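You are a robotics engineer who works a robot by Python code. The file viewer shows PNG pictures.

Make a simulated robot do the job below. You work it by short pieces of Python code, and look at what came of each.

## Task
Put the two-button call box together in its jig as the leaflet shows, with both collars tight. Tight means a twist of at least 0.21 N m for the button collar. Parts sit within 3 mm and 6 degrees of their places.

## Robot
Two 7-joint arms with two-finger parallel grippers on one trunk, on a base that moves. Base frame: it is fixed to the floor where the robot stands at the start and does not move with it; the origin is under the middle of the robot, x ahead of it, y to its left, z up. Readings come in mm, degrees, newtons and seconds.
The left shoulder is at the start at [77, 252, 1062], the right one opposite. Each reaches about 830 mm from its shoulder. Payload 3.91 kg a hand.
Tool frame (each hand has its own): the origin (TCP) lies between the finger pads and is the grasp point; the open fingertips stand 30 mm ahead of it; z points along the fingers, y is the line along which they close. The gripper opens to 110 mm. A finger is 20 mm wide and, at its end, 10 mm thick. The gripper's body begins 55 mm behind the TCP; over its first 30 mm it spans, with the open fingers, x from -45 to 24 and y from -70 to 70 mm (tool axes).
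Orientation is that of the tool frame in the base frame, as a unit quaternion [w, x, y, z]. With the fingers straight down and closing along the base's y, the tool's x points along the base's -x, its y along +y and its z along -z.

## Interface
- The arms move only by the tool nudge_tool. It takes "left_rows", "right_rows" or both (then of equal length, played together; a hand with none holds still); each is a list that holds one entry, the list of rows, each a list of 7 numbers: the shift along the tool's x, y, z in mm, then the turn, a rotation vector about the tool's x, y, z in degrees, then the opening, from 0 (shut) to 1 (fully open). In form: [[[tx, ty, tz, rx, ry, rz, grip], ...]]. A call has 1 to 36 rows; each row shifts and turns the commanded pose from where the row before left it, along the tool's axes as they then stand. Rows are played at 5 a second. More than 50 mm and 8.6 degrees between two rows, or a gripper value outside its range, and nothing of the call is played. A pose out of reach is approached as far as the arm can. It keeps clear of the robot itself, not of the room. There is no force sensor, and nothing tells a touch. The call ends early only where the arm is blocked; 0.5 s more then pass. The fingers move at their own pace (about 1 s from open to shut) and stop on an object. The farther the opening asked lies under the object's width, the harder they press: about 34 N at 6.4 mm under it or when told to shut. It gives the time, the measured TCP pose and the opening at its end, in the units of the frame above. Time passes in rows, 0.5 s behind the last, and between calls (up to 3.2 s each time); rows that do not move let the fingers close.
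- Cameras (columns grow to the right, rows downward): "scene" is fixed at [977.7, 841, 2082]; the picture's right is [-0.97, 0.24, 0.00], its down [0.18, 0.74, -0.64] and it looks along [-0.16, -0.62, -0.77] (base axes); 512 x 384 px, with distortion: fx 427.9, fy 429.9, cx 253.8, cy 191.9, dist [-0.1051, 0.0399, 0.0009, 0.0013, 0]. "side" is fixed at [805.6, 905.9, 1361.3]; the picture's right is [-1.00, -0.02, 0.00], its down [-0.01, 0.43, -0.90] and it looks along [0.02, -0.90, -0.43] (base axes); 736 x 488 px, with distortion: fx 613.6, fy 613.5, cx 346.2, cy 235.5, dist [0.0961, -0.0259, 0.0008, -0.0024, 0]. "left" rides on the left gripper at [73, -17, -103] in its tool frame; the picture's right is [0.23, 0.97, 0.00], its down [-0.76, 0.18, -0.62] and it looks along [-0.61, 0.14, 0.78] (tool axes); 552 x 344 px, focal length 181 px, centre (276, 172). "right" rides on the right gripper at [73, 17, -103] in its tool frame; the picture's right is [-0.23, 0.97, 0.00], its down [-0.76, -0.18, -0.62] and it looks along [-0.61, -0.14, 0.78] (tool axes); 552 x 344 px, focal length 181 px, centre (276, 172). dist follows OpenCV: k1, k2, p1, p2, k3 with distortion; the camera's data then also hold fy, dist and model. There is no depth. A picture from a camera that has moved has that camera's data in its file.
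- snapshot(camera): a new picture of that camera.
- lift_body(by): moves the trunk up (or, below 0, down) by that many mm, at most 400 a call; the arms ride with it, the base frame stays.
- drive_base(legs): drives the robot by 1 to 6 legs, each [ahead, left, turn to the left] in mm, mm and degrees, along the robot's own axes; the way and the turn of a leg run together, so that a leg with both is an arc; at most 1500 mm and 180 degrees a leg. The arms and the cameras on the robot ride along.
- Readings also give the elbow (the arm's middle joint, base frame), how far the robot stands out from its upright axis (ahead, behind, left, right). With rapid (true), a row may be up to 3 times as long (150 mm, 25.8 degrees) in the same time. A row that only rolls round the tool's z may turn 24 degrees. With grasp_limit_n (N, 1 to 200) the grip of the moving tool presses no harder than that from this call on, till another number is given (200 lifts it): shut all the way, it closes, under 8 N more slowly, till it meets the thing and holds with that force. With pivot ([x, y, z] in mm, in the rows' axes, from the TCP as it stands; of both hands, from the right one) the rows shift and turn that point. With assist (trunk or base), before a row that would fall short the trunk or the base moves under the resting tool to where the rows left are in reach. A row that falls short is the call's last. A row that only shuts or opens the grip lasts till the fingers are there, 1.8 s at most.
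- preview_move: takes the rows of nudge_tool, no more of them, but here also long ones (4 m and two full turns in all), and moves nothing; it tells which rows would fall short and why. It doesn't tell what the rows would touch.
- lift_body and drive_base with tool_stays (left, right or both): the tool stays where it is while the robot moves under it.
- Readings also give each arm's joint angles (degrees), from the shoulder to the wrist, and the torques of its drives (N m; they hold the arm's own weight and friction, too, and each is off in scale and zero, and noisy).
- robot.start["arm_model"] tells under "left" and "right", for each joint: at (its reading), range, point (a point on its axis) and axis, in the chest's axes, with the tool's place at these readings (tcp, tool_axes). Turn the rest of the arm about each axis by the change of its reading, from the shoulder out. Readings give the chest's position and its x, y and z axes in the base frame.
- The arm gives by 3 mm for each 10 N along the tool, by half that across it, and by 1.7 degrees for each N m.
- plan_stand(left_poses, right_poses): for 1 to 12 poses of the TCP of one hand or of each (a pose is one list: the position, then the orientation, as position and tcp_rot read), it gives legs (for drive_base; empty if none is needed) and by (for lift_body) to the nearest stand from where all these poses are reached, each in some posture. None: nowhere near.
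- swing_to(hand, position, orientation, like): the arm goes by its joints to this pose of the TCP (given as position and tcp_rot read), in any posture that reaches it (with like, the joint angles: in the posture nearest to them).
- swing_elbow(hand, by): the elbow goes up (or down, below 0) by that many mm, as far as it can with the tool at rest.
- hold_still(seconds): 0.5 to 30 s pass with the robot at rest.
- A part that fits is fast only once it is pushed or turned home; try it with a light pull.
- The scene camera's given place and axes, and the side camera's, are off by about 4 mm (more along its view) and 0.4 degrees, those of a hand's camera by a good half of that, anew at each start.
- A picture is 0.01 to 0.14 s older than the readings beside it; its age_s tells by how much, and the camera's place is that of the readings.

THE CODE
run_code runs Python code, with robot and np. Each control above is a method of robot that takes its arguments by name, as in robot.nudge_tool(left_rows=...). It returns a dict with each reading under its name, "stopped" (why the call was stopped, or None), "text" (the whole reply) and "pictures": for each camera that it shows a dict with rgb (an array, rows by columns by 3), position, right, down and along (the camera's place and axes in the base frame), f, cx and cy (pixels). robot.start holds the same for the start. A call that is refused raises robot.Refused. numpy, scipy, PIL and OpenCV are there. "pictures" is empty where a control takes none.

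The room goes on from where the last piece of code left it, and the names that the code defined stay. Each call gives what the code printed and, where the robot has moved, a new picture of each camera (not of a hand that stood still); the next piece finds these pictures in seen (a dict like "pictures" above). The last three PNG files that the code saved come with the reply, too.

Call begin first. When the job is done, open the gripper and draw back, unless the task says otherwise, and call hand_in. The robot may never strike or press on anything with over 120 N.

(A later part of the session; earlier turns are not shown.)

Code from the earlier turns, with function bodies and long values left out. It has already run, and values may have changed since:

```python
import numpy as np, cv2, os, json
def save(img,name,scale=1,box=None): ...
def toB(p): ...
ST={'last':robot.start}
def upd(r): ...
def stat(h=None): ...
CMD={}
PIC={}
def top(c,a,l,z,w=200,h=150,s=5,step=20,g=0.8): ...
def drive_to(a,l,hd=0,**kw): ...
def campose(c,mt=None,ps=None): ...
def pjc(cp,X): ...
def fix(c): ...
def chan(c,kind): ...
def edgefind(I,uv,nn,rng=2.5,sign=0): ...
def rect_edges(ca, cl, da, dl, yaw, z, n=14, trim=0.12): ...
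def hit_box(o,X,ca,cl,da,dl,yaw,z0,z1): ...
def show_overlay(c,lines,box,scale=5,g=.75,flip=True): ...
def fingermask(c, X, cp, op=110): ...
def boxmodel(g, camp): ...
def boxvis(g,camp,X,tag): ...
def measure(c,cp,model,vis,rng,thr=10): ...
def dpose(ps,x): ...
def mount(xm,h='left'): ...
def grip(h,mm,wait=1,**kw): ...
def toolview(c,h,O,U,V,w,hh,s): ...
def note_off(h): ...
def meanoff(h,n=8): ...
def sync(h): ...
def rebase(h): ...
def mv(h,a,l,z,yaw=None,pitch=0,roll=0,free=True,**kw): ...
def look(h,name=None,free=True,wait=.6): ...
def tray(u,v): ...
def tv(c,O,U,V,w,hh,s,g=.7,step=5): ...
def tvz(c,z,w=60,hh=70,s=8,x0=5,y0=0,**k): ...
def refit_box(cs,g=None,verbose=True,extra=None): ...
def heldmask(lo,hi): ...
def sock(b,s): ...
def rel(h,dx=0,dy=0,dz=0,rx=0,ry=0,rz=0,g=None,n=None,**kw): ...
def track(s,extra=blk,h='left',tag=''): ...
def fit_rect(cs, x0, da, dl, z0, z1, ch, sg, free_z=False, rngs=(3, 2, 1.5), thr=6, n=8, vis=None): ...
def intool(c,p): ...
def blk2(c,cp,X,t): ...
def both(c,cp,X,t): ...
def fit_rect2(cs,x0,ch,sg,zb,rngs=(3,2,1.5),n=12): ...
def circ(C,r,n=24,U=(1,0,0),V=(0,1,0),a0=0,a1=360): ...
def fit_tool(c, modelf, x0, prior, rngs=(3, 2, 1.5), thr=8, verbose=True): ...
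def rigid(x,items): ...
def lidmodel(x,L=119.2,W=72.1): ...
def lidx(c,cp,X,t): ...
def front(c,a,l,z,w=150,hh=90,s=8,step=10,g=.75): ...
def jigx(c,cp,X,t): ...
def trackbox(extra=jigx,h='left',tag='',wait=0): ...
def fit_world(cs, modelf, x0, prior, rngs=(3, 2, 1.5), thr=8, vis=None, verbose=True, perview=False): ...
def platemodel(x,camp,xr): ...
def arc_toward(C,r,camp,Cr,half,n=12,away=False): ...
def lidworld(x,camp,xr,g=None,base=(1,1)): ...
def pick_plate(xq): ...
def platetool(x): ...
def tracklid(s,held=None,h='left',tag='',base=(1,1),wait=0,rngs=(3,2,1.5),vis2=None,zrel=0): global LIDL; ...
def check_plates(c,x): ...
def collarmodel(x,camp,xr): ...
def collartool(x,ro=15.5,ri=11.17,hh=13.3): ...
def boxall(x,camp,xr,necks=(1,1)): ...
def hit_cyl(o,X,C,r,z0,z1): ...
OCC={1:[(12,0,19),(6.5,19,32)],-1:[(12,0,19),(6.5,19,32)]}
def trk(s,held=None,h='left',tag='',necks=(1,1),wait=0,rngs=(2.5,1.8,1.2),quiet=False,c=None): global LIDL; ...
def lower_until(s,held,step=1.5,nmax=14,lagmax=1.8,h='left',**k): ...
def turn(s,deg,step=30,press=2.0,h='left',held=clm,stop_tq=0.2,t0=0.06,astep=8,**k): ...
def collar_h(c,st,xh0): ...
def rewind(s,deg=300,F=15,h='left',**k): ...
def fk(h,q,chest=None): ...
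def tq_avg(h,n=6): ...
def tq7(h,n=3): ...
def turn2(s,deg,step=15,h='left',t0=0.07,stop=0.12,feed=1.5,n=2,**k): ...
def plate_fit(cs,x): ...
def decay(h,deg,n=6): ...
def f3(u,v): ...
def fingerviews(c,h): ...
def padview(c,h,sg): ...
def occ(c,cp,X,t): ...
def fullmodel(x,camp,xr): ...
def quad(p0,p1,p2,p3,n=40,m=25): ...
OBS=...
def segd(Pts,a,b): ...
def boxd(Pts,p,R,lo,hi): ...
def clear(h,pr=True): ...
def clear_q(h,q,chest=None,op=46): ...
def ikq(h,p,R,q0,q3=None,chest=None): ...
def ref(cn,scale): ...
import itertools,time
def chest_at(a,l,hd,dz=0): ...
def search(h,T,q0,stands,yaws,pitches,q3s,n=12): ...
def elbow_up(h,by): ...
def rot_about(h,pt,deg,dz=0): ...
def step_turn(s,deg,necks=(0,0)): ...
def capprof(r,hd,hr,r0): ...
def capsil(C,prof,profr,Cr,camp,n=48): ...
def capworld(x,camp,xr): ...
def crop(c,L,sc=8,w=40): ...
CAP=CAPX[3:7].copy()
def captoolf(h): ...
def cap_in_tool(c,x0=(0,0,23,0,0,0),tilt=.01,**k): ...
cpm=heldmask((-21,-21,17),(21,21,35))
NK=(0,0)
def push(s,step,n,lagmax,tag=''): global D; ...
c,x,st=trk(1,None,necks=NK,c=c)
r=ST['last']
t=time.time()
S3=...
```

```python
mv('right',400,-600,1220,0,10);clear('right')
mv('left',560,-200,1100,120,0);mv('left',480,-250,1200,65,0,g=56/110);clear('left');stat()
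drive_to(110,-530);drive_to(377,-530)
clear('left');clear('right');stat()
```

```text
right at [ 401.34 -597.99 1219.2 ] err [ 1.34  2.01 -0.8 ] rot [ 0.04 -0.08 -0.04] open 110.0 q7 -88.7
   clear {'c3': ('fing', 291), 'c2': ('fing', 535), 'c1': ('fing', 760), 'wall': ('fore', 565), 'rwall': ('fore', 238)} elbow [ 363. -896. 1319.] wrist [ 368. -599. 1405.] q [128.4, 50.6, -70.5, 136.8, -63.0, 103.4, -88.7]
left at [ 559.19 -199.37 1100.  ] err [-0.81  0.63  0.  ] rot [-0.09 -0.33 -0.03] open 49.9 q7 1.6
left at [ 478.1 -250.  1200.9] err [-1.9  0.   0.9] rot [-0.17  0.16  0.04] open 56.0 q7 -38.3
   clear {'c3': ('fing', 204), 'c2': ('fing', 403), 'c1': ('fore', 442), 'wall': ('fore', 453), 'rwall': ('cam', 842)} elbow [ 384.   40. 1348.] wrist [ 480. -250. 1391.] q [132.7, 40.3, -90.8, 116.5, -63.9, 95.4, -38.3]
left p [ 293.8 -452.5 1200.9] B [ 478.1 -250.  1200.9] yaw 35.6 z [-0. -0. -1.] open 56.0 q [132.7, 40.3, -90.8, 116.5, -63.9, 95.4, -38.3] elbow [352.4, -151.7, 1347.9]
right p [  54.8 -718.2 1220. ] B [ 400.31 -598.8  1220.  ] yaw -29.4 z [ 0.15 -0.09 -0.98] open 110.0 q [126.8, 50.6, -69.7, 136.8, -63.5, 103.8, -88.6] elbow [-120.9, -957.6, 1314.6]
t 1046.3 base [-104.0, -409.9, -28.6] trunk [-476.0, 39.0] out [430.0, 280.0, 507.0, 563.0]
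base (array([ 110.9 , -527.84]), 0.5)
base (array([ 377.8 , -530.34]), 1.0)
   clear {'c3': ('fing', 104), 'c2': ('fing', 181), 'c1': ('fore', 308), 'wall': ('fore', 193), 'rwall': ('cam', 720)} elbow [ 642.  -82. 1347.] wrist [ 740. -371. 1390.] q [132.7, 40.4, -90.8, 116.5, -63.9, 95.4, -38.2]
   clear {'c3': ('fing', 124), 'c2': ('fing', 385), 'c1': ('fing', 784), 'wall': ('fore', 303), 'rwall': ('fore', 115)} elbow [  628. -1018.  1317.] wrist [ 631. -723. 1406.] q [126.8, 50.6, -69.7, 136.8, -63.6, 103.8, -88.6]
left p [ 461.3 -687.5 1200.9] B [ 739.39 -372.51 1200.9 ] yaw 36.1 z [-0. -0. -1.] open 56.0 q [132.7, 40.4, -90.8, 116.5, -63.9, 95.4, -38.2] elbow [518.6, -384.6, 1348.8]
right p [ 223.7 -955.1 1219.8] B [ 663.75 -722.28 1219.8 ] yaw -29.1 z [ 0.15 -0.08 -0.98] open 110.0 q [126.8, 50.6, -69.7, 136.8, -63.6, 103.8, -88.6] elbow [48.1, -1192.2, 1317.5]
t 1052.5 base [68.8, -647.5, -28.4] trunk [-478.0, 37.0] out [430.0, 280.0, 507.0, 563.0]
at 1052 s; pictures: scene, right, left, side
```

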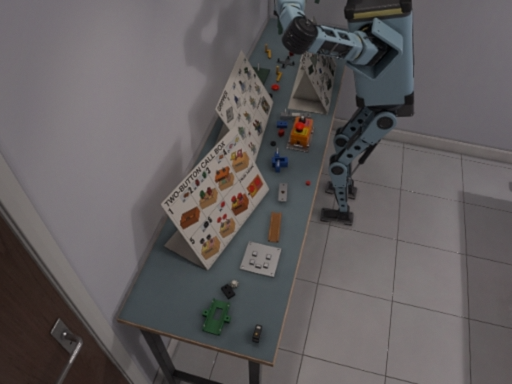

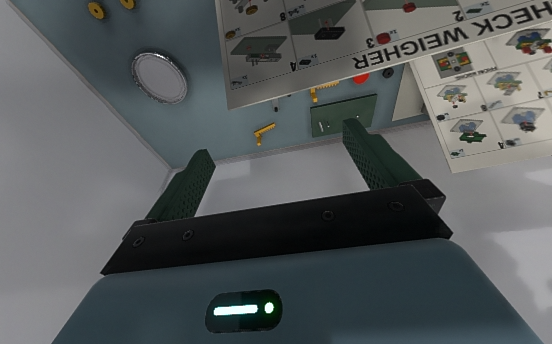

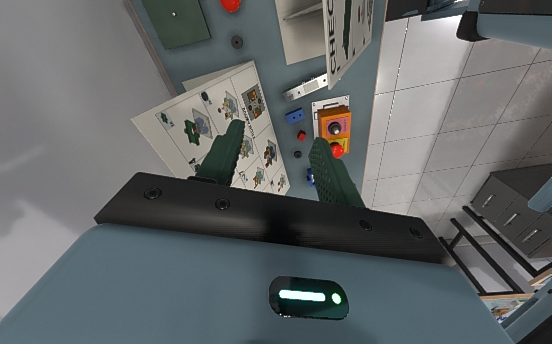

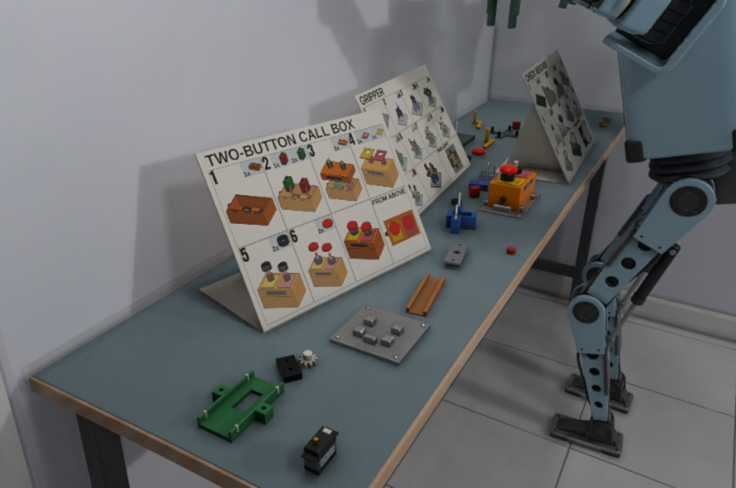

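```python
mv('right',660,-770,1220,0,5);clear('right')
mv('left',808,-490,1170,65,0);clear('left')
mv('left',812,-505,1100,65,0);clear('left')
c=look('left','N1')
save(top(fix(c),800,-520,808,360,260,4),'b.png')
for k in('c3','c2'):
    uv=pjc(campose(c),OBS[k][::3]);globals()['uv_'+k]=uv[(np.abs(uv)<2000).all(1)]
save(show_overlay(c,[uv_c3,uv_c2],(0,0,552,344),3),'a.png')
```

```text
right at [ 660.25 -769.02 1219.6 ] err [ 0.25  0.98 -0.4 ] rot [ 0.28 -0.14 -0.05] open 110.0 q7 -96.6
   clear {'c3': ('fing', 124), 'c2': ('fing', 421), 'c1': ('fing', 831), 'wall': ('fore', 290), 'rwall': ('fore', 80)} elbow [  593. -1053.  1295.] wrist [ 643. -770. 1408.] q [124.1, 59.7, -67.5, 135.8, -59.7, 107.5, -96.6]
left at [ 809.07 -489.46 1169.7 ] err [ 1.07  0.54 -0.3 ] rot [-0.09  0.24  0.04] open 56.0 q7 -39.7
   clear {'c3': ('fing', 105), 'c2': ('fing', 151), 'c1': ('fore', 357), 'wall': ('fore', 125), 'rwall': ('cam', 603)} elbow [ 703. -199. 1340.] wrist [ 808. -489. 1360.] q [125.6, 17.8, -93.2, 94.4, -69.9, 91.7, -39.7]
left at [ 812.43 -504.78 1100.9 ] err [0.43 0.22 0.9 ] rot [-0.17  0.16  0.04] open 56.0 q7 -37.4
   clear {'c3': ('fing', 80), 'c2': ('body', 137), 'c1': ('fore', 342), 'wall': ('fore', 122), 'rwall': ('cam', 588)} elbow [ 717. -210. 1309.] wrist [ 812. -504. 1289.] q [121.8, 15.8, -98.1, 96.1, -74.8, 84.9, -37.4]
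at 1056 s; pictures: scene, right, left, side, b.png, a.png
```

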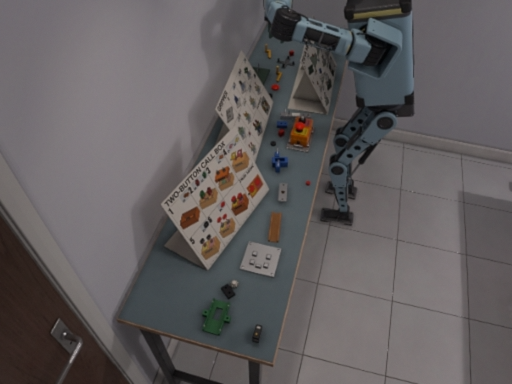

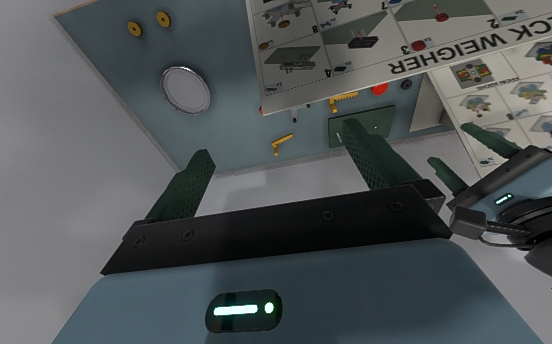

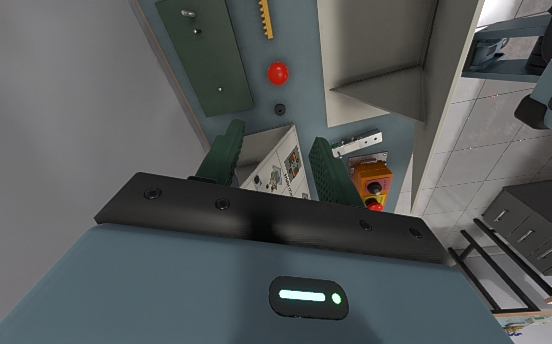

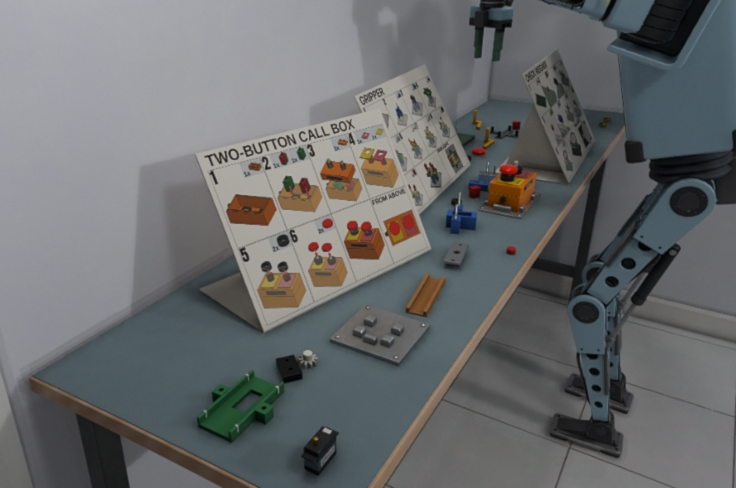

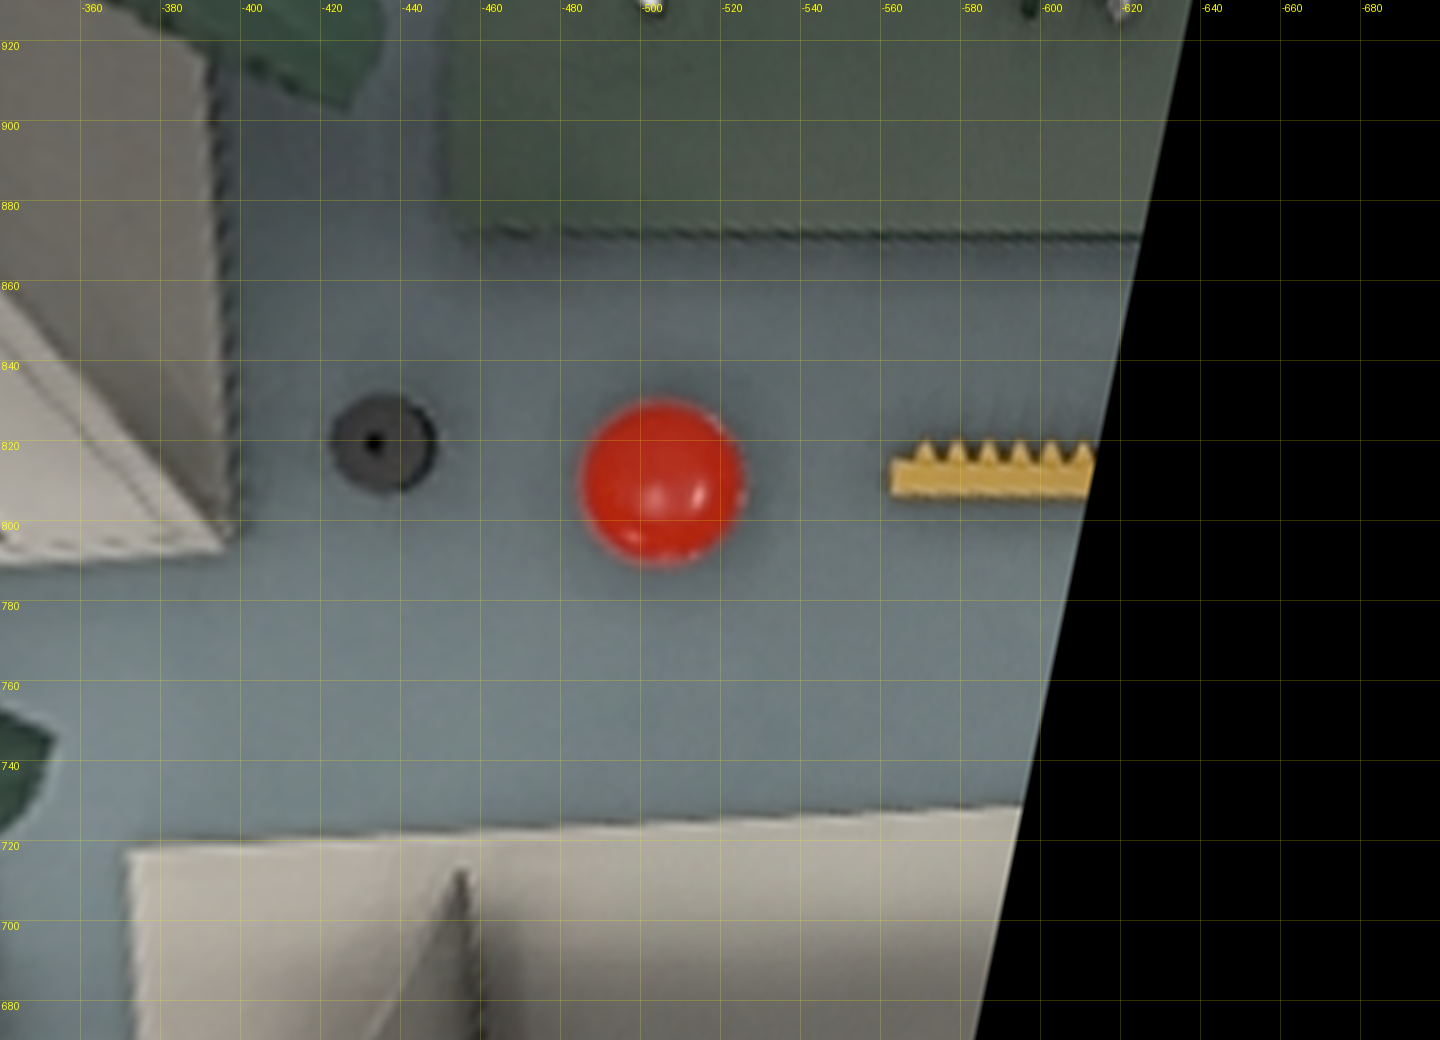

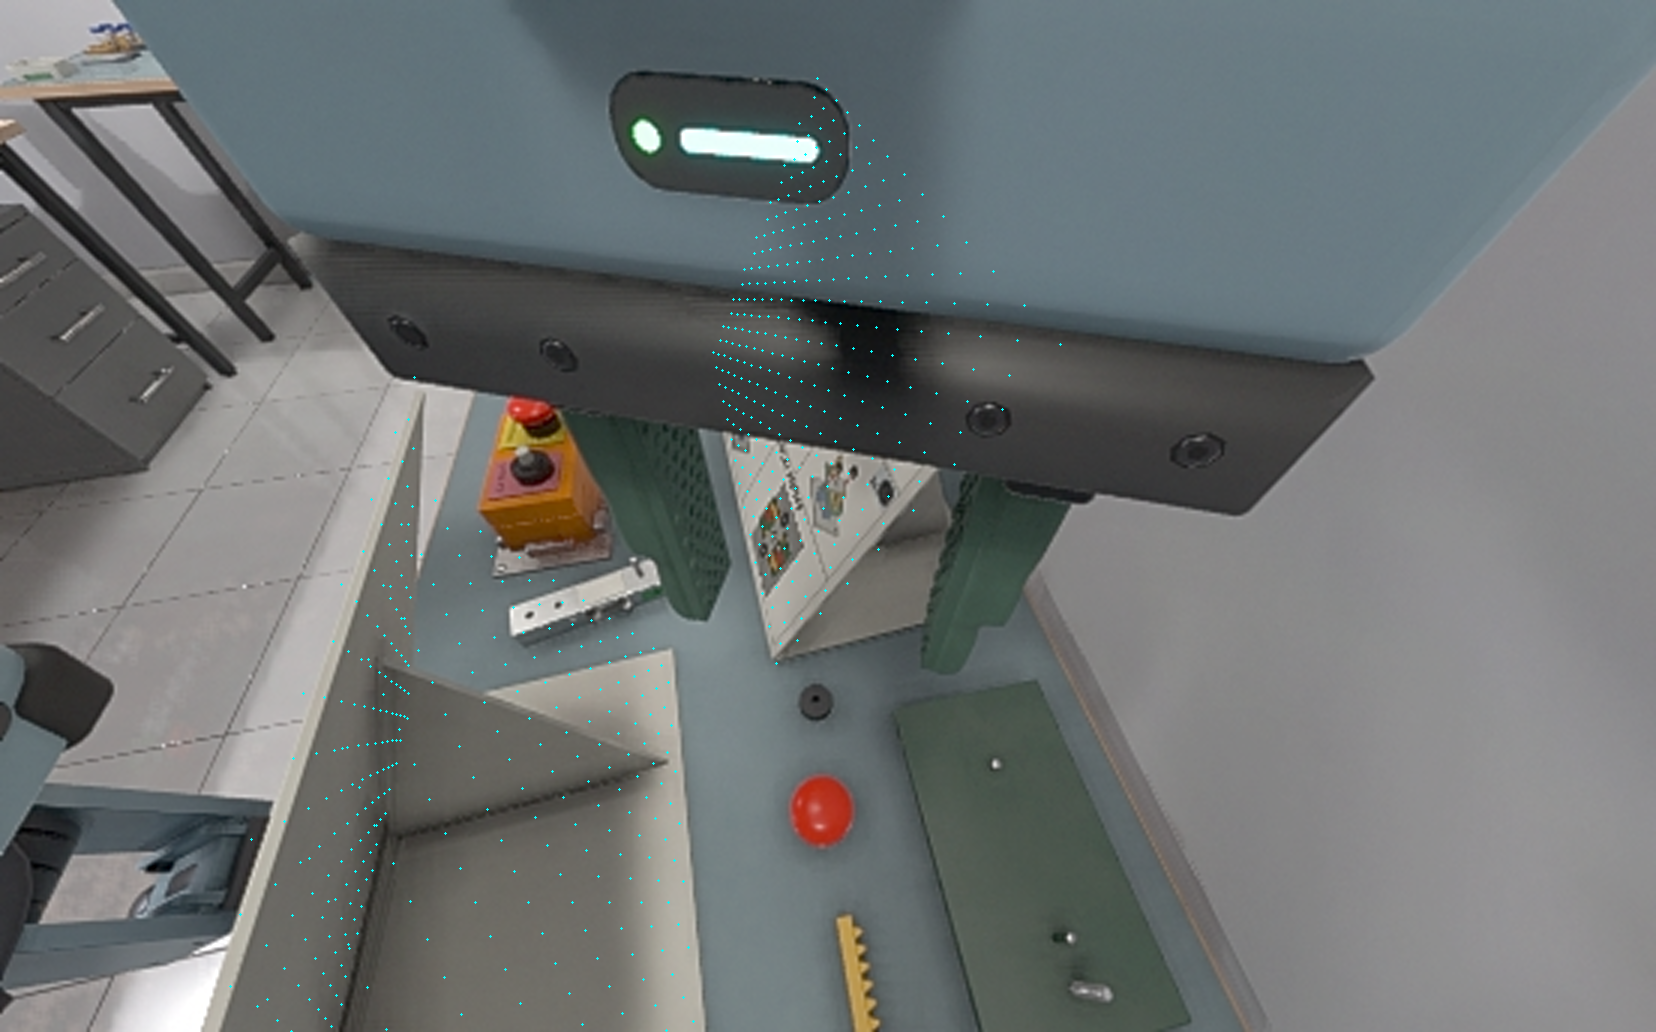

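```python
elbow_up('left',55)
ok=True
for a,z in[(818,1050),(820,1000),(820,960)]:
    mv('left',a,-505.5,z,72,0)
    if clear('left')<35: ok=False;break
if ok:
    elbow_up('left',40)
    for a,z in[(818,925),(815,895)]:
        mv('left',a,-505.5,z,72,0)
        if clear('left')<35: ok=False;break
c=look('left','N2')
x,L=fit_world([c],capworld,[809,-505.5,810.3,*CAP],np.array([5,5,2,.01,.01,.01,.01]),thr=6,rngs=(3,2,1.5,1.2))
```

```text
swing None time_s: 1057.3 left_position: [459.8, -837.8, 1099.6] left_tcp_rot: [-0.001, -0.306, 0.952, 0.001] left_opening: 56.0 left_joint angles: [133.4, 12.7,
   clear {'c3': ('fing', 79), 'c2': ('body', 136), 'c1': ('fore', 394), 'wall': ('fore', 121), 'rwall': ('cam', 588)} elbow [ 699. -227. 1366.] wrist [ 812. -504. 1290.] q [133.4, 12.7, -112.3, 96.1, -63.6, 73.2, -41.9]
left at [ 816.31 -505.35 1048.8 ] err [-1.69  0.15 -1.2 ] rot [ 0.18 -0.15  0.11] open 56.0 q7 -34.2
   clear {'c3': ('fing', 82), 'c2': ('body', 106), 'c1': ('fore', 386), 'wall': ('fore', 115), 'rwall': ('cam', 586)} elbow [ 710. -237. 1346.] wrist [ 818. -505. 1239.] q [129.4, 10.8, -116.9, 95.7, -67.0, 67.6, -34.2]
left at [ 820.91 -505.17 1000.1 ] err [0.91 0.33 0.1 ] rot [ 0.18 -0.15  0.11] open 56.0 q7 -32.9
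   clear {'c3': ('body', 82), 'c2': ('body', 91), 'c1': ('fore', 373), 'wall': ('fore', 113), 'rwall': ('cam', 587)} elbow [ 721. -243. 1318.] wrist [ 820. -506. 1189.] q [124.6, 9.5, -119.7, 94.9, -71.6, 63.6, -32.9]
left at [ 820.18 -504.89  959.4 ] err [ 0.18  0.61 -0.6 ] rot [ 0.18 -0.15  0.11] open 56.0 q7 -31.6
   clear {'c3': ('body', 81), 'c2': ('body', 84), 'c1': ('fore', 364), 'wall': ('fore', 114), 'rwall': ('cam', 587)} elbow [ 727. -250. 1295.] wrist [ 819. -506. 1149.] q [120.5, 8.2, -122.0, 93.7, -75.2, 60.4, -31.6]
  swing None time_s: 1061.0 left_position: [466.7, -842.5, 959.7] left_tcp_rot: [0.001, -0.364, 0.931, 0.0] left_opening: 56.0 left_joint angles: [128.9, 2.4, -132
   clear {'c3': ('body', 81), 'c2': ('body', 84), 'c1': ('fore', 413), 'wall': ('fore', 113), 'rwall': ('cam', 587)} elbow [ 718. -282. 1335.] wrist [ 821. -507. 1150.] q [128.9, 2.4, -132.5, 94.0, -63.4, 50.6, -35.9]
left at [ 818.57 -506.72  925.8 ] err [ 0.57 -1.22  0.8 ] rot [ 0.09 -0.07  0.11] open 56.0 q7 -33.1
   clear {'c3': ('fore', 74), 'c2': ('body', 80), 'c1': ('fore', 392), 'wall': ('fore', 114), 'rwall': ('cam', 585)} elbow [ 728. -279. 1301.] wrist [ 819. -507. 1115.] q [122.3, 2.9, -131.3, 92.1, -70.2, 51.0, -33.1]
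left at [ 815.67 -506.06  894.3 ] err [ 0.67 -0.56 -0.7 ] rot [ 0.18 -0.15  0.11] open 56.0 q7 -30.3
   clear {'c3': ('fore', 59), 'c2': ('body', 75), 'c1': ('fore', 369), 'wall': ('fore', 119), 'rwall': ('cam', 586)} elbow [ 732. -271. 1269.] wrist [ 814. -506. 1086.] q [116.6, 4.2, -129.1, 91.0, -77.2, 52.4, -30.3]
fit [ 808.31 -506.25  810.25   19.62    4.61    6.45   19.33] n 48 med 0.08
at 1063 s; pictures: scene, left, side
```

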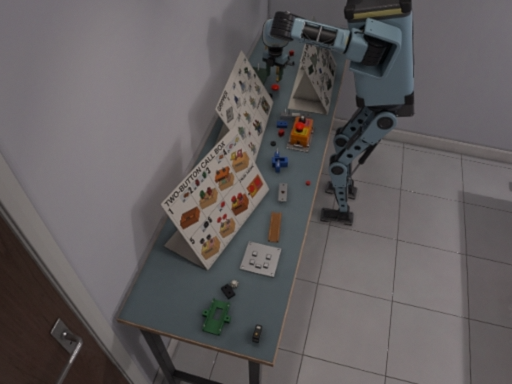

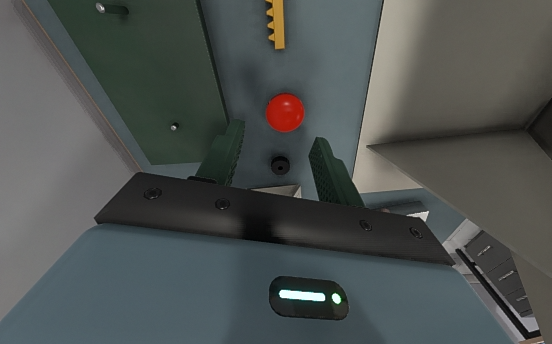

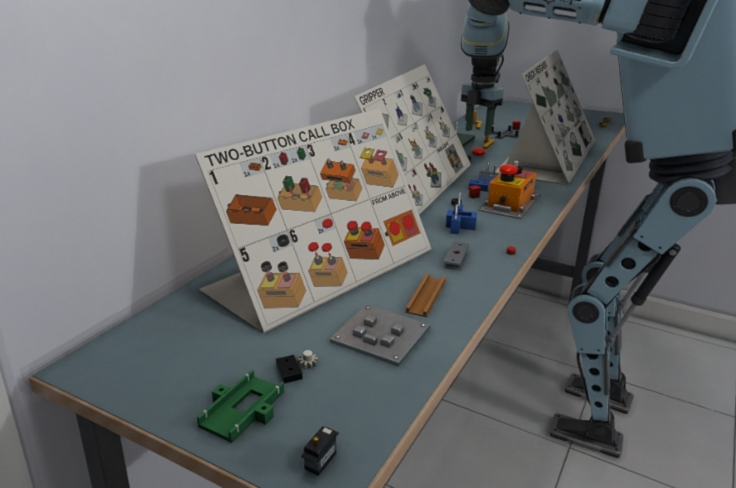

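```python
mv('left',808.3,-506.2,868,72,0,step=15);clear('left')
elbow_up('left',15)
mv('left',808.3,-506.2,846,72,0,step=12);d=clear('left');assert d>28
c=look('left');xc,L=cap_in_tool(c,(0,0,35.7,0,0,0))
rel('left',xc[0]-.2,xc[1],0);mv('left',*toB(CMD['left'][0])[:2],833.3,72,0,step=6);clear('left');c=look('left');xc,L=cap_in_tool(c)
rel('left',xc[0]-.1,xc[1]-.1,np.clip(xc[2]-22.8,-.7,.7));c=look('left','C2e');xc,L=cap_in_tool(c)
grip('left',0,grasp_limit_n=28);upd(robot.hold_still(seconds=.6));c=look('left','C2f',wait=0);xc,L=cap_in_tool(c)
rel('left',0,0,-30,step=10);c2=look('left','C2g');xc,L2=cap_in_tool(c2);print(c2['op']);clear('left')
save(np.hstack([crop(c,L,9,45),crop(c2,L2,9,45)]),'a.png')
```

```text
left at [ 808.14 -504.91  867.  ] err [-0.16  1.29 -1.  ] rot [ 0.18 -0.15  0.11] open 56.0 q7 -27.9
   clear {'c3': ('fore', 45), 'c2': ('body', 72), 'c1': ('fore', 354), 'wall': ('fore', 125), 'rwall': ('cam', 587)} elbow [ 735. -268. 1242.] wrist [ 808. -506. 1060.] q [111.8, 4.8, -127.9, 90.2, -82.7, 53.0, -27.9]
  swing None time_s: 1064.8 left_position: [456.6, -836.1, 866.8] left_tcp_rot: [0.001, -0.361, 0.933, 0.0] left_opening: 56.0 left_joint angles: [115.1, 2.1, -132
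   clear {'c3': ('fore', 46), 'c2': ('body', 71), 'c1': ('fore', 373), 'wall': ('fore', 124), 'rwall': ('cam', 588)} elbow [ 735. -283. 1257.] wrist [ 809. -506. 1058.] q [115.1, 2.1, -132.6, 90.3, -77.9, 48.4, -29.4]
left at [ 807.23 -504.73  845.6 ] err [-1.07  1.47 -0.4 ] rot [ 0.07  0.09 -0.29] open 56.0 q7 -28.8
   clear {'c3': ('fing', 39), 'c2': ('body', 68), 'c1': ('fore', 361), 'wall': ('fore', 125), 'rwall': ('cam', 587)} elbow [ 737. -280. 1233.] wrist [ 809. -507. 1036.] q [110.6, 2.5, -131.4, 88.0, -81.7, 49.4, -28.8]
in tool [-0.15 -0.75 35.18  0.   -0.   -0.  ] n 53 med 0.08
left at [ 808.64 -505.2   833.2 ] err [-0.3   0.72 -0.1 ] rot [ 0.09 -0.07 -0.29] open 56.0 q7 -28.5
   clear {'c3': ('fore', 35), 'c2': ('body', 66), 'c1': ('fore', 344), 'wall': ('fore', 124), 'rwall': ('cam', 587)} elbow [ 736. -272. 1210.] wrist [ 809. -506. 1023.] q [106.5, 4.2, -128.1, 86.5, -86.3, 52.2, -28.5]
in tool [-0.07  0.15 22.69  0.   -0.   -0.  ] n 50 med 0.08
in tool [-0.04  0.15 22.66  0.   -0.    0.  ] n 49 med 0.06
left opening 39.0
in tool [-0.15 -0.1  22.52  0.   -0.    0.  ] n 38 med 0.11
in tool [-0.47 -0.04 22.83  0.    0.    0.  ] n 39 med 0.19
38.7
   clear {'c3': ('fore', 44), 'c2': ('body', 71), 'c1': ('fore', 345), 'wall': ('fore', 124), 'rwall': ('cam', 587)} elbow [ 736. -264. 1231.] wrist [ 809. -505. 1053.] q [109.9, 5.7, -126.3, 89.8, -84.7, 54.3, -28.3]
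at 1072 s; pictures: scene, left, side, a.png
```

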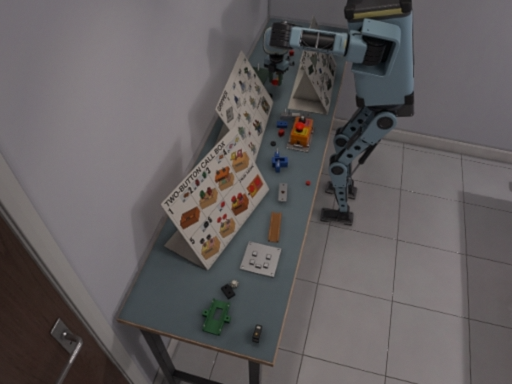

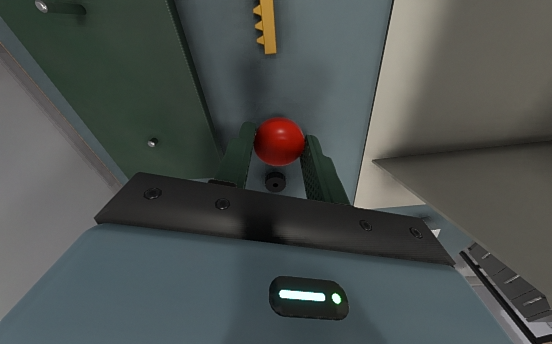

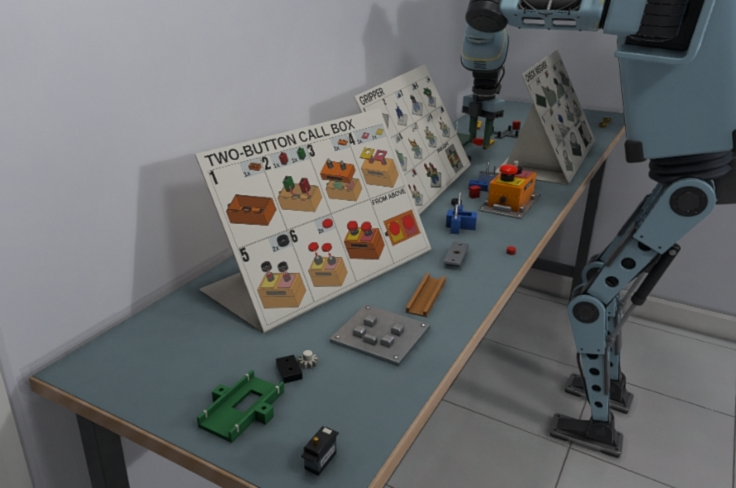

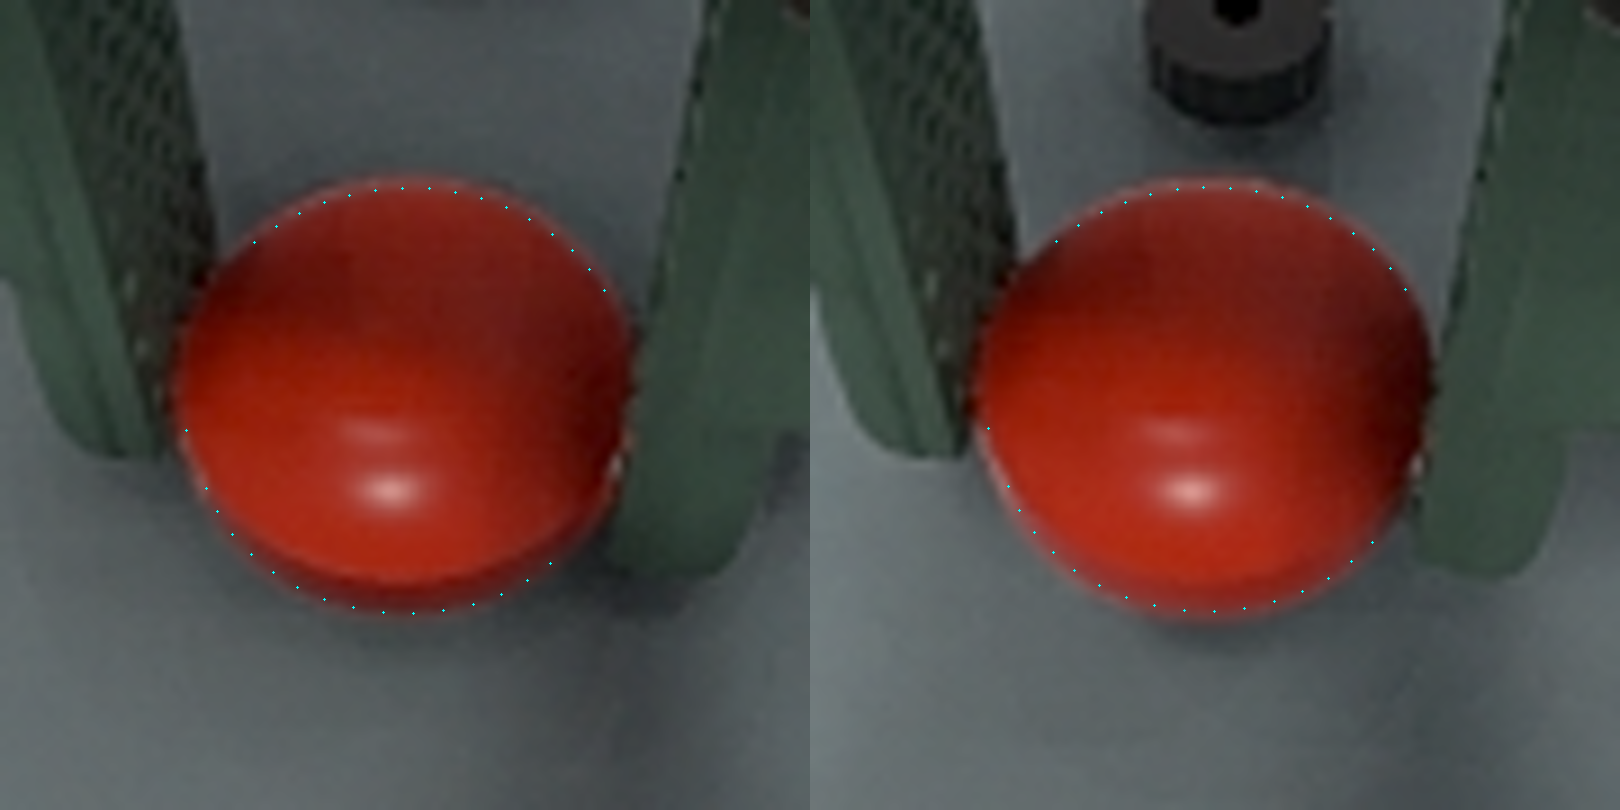

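```python
for a,z in[(815,900),(820,960),(820,1030),(815,1110),(790,1200)]:
    mv('left',a,-505.5,z,72,0)
    assert clear('left')>30
c=look('left');xc,L=cap_in_tool(c)
mv('left',745,-400,1200,72,0);elbow_up('left',-60)
mv('right',665,-730,1220,0,10)
drive_to(110,-530);drive_to(110,-410)
clear('left');clear('right');c=look('left');xc,L=cap_in_tool(c);print(c['op'])
```

```text
left at [ 815.51 -504.54  899.  ] err [ 0.51  0.96 -1.  ] rot [ 0.    0.   -0.29] open 38.7 q7 -29.7
   clear {'c3': ('fore', 60), 'c2': ('body', 74), 'c1': ('fore', 347), 'wall': ('fore', 118), 'rwall': ('cam', 588)} elbow [ 735. -256. 1252.] wrist [ 815. -506. 1090.] q [113.4, 7.2, -123.7, 91.5, -81.9, 57.4, -29.7]
left at [ 820.26 -506.46  960.4 ] err [ 0.26 -0.96  0.4 ] rot [-0.27  0.22 -0.4 ] open 38.7 q7 -31.9
   clear {'c3': ('body', 82), 'c2': ('body', 85), 'c1': ('fore', 353), 'wall': ('fore', 111), 'rwall': ('cam', 586)} elbow [ 729. -244. 1284.] wrist [ 822. -506. 1150.] q [118.7, 9.5, -119.2, 93.5, -77.1, 62.7, -31.9]
left at [ 820.18 -504.89 1029.7 ] err [ 0.18  0.61 -0.3 ] rot [-0.1   0.23 -0.4 ] open 38.7 q7 -33.3
   clear {'c3': ('body', 82), 'c2': ('body', 98), 'c1': ('fore', 364), 'wall': ('fore', 112), 'rwall': ('cam', 587)} elbow [ 719. -231. 1320.] wrist [ 821. -504. 1220.] q [124.7, 12.0, -114.1, 95.4, -71.9, 69.2, -33.3]
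left at [ 814.2  -505.28 1110.6 ] err [-0.8   0.22  0.6 ] rot [-0.18  0.15  0.11] open 38.7 q7 -34.8
   clear {'c3': ('fing', 81), 'c2': ('fing', 135), 'c1': ('fore', 387), 'wall': ('fore', 116), 'rwall': ('cam', 587)} elbow [ 703. -223. 1360.] wrist [ 817. -504. 1301.] q [131.9, 13.4, -109.1, 94.8, -64.8, 76.5, -34.8]
left at [ 790.26 -504.76 1200.6 ] err [0.26 0.74 0.6 ] rot [-0.18  0.15  0.11] open 38.7 q7 -34.7
   clear {'c3': ('fing', 117), 'c2': ('fing', 183), 'c1': ('fore', 417), 'wall': ('fore', 142), 'rwall': ('cam', 588)} elbow [ 678. -218. 1402.] wrist [ 791. -504. 1390.] q [139.2, 14.7, -103.2, 94.3, -57.5, 84.5, -34.7]
in tool [ 0.62 -0.27 20.59  0.   -0.   -0.  ] n 39 med 0.09
left at [ 745.23 -398.37 1199.6 ] err [ 0.23  1.63 -0.4 ] rot [-0.34  0.13  0.11] open 38.7 q7 -34.9
  swing None time_s: 1079.4 left_position: [455.1, -714.8, 1199.1] left_tcp_rot: [-0.002, -0.364, 0.931, 0.001] left_opening: 38.7 left_joint angles: [128.4, 35.3,
   clear {'c3': ('fing', 103), 'c2': ('fing', 173), 'c1': ('fore', 316), 'wall': ('fore', 187), 'rwall': ('cam', 693)} elbow [ 658. -107. 1348.] wrist [ 746. -400. 1390.] q [128.4, 35.3, -89.1, 113.5, -65.9, 95.4, -29.3]
right at [ 664.56 -728.6  1218.9 ] err [-0.44  1.4  -1.1 ] rot [-0.13  0.12 -0.02] open 110.0 q7 -89.1
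base (array([ 102.8 , -534.24]), 0.09999999999999787)
base (array([ 107.87, -408.79]), 0.09999999999999787)
   clear {'c3': ('fing', 185), 'c2': ('fing', 397), 'c1': ('fore', 427), 'wall': ('fore', 448), 'rwall': ('cam', 809)} elbow [ 407.   12. 1345.] wrist [ 485. -283. 1390.] q [130.0, 35.2, -88.2, 113.8, -65.3, 96.2, -28.6]
   clear {'c3': ('fing', 292), 'c2': ('fing', 538), 'c1': ('fing', 772), 'wall': ('fore', 567), 'rwall': ('fore', 230)} elbow [ 354. -903. 1313.] wrist [ 366. -609. 1407.] q [125.6, 51.6, -68.6, 136.8, -63.8, 105.1, -89.1]
in tool [ 0.79 -0.28 20.32  0.    0.   -0.  ] n 39 med 0.05
38.7
at 1088 s; pictures: scene, right, left, side
```

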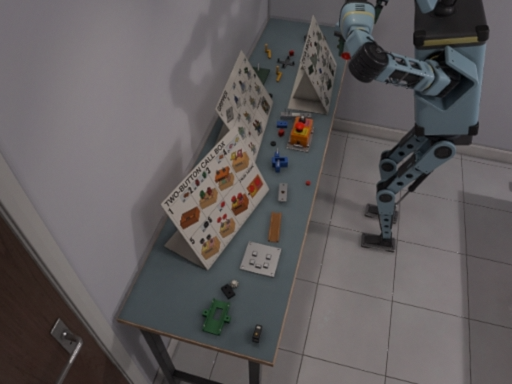

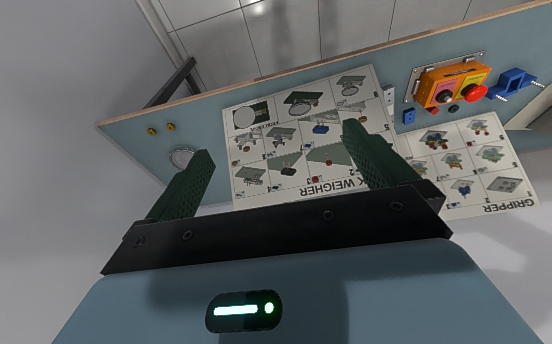

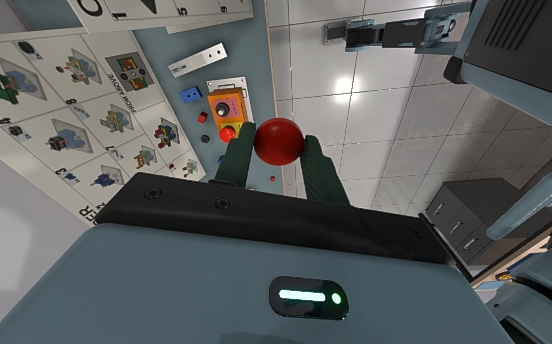

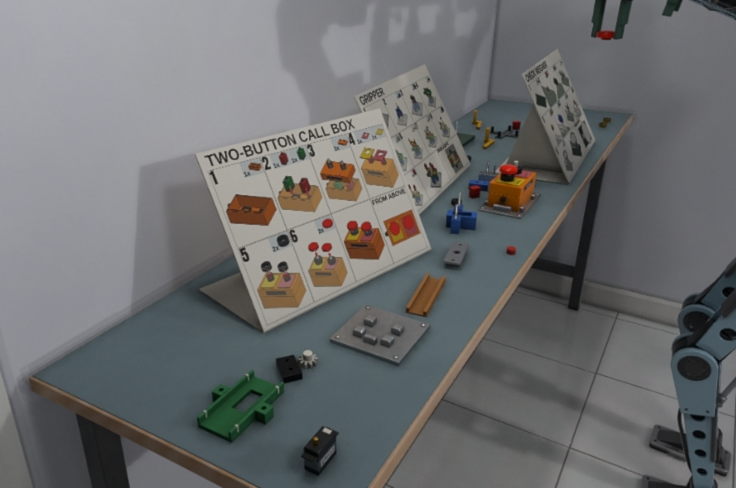

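```python
XC=np.array([-.35,0,22.7])
mv('left',560,-200,1100,130,0);clear('left');mv('left',622,-216,990,200,0);clear('left');mv('left',622,-216.4,960,240,0);clear('left')
mv('right',440,-400,1100,10,25);mv('right',470,-330,990,15,35);mv('right',480,-225,912,15,50);clear('right')
mv('left',622,-216.4,945,240,0,step=15)
c,x,st=trk(-1,cpm,necks=NK,wait=.6)
rel('left',st[0]-XC[0],st[1]-XC[1],st[2]-69,step=7)
c,x,st=trk(-1,cpm,necks=NK,wait=.6);L1=LIDL;c1=c
rel('left',0,0,0,rz=30,astep=20);c,x,st=trk(-1,cpm,necks=NK,wait=.6)
rel('left',0,0,0,rz=30,astep=20);c,x,st=trk(-1,cpm,necks=NK,wait=.6);L2=LIDL;c2=c
xc,L=cap_in_tool(c)
save(np.hstack([show_overlay(c1,L1,(190,30,360,190),5),show_overlay(c2,L2,(190,30,360,190),5)]),'a.png')
cr=look('right','S2');save(front(cr,622,-190,895,120,70,13),'b.png')
```

```text
left at [ 560.08 -201.97 1100.6 ] err [ 0.08 -1.97  0.6 ] rot [0.   0.   0.27] open 38.7 q7 12.2
   clear {'c3': ('cam', 152), 'c2': ('fing', 284), 'c1': ('fing', 339), 'wall': ('cam', 345), 'rwall': ('cam', 918)} elbow [ 392.   57. 1295.] wrist [ 562. -200. 1291.] q [122.1, 44.8, -100.3, 108.0, -78.2, 87.9, 12.2]
left at [ 623.46 -216.07  988.1 ] err [ 1.46 -0.07 -1.9 ] rot [-0.06 -0.15  0.11] open 38.7 q7 75.6
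   clear {'c3': ('fing', 102), 'c2': ('cam', 182), 'c1': ('cam', 271), 'wall': ('cam', 280), 'rwall': ('fore', 917)} elbow [ 430.   13. 1254.] wrist [ 623. -216. 1180.] q [113.0, 35.3, -108.8, 92.6, -84.4, 75.5, 75.6]
left at [ 622.61 -215.97  958.6 ] err [ 0.61  0.43 -1.4 ] rot [ 0.    0.   -0.11] open 38.7 q7 115.6
   clear {'c3': ('body', 89), 'c2': ('fing', 161), 'c1': ('cam', 264), 'wall': ('fore', 311), 'rwall': ('fore', 917)} elbow [ 433.    9. 1243.] wrist [ 622. -216. 1150.] q [111.4, 34.6, -111.2, 92.0, -85.6, 72.0, 115.6]
right at [ 439.31 -400.75 1099.  ] err [-0.69 -0.75 -1.  ] rot [-0.1   0.14 -0.06] open 110.0 q7 -74.0
right at [ 470.03 -330.41  990.8 ] err [ 0.03 -0.41  0.8 ] rot [-0.03  0.02 -0.07] open 110.0 q7 -71.8
right at [ 479.03 -224.56  912.3 ] err [-0.97  0.44  0.3 ] rot [ 0.15 -0.19 -0.15] open 110.0 q7 -67.8
   clear {'c3': ('fing', 105), 'c2': ('fing', 282), 'c1': ('fing', 354), 'wall': ('fing', 479), 'rwall': ('upper', 480)} elbow [ 441. -533. 1142.] wrist [ 338. -263. 1034.] q [92.4, -17.7, -114.6, 93.8, -153.6, 86.3, -67.8]
left at [ 622.26 -216.17  945.8 ] err [0.26 0.23 0.8 ] rot [ 0.08  0.08 -0.11] open 38.7 q7 115.7
 cz 945.2 mz 945.9 yaw 240 neck [-1.03 -0.33 80.75] box yaw -0.4 plates -0.4 1.8 n 109 tq [18.88, 10.33, 0.05, 0.08] op 38.7
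 cz 933.4 mz 933.8 yaw 240 neck [ 0.03  0.87 69.23] box yaw -0.3 plates -0.5 1.7 n 102 tq [18.51, 10.28, 0.06, 0.15] op 38.7
 cz 933.4 mz 933.6 yaw 210 neck [-0.16  0.66 69.26] box yaw -0.3 plates -0.8 -0.0 n 112 tq [18.17, 10.5, 0.07, 0.13] op 38.7
 cz 933.4 mz 933.5 yaw 180 neck [ 0.06  0.74 69.37] box yaw 0.1 plates -2.0 0.7 n 87 tq [19.04, 10.55, 0.08, 0.09] op 38.7
in tool [-1.26  0.12 22.97  0.    0.   -0.  ] n 36 med 0.08
at 1105 s; pictures: scene, right, left, side, a.png, b.png
```

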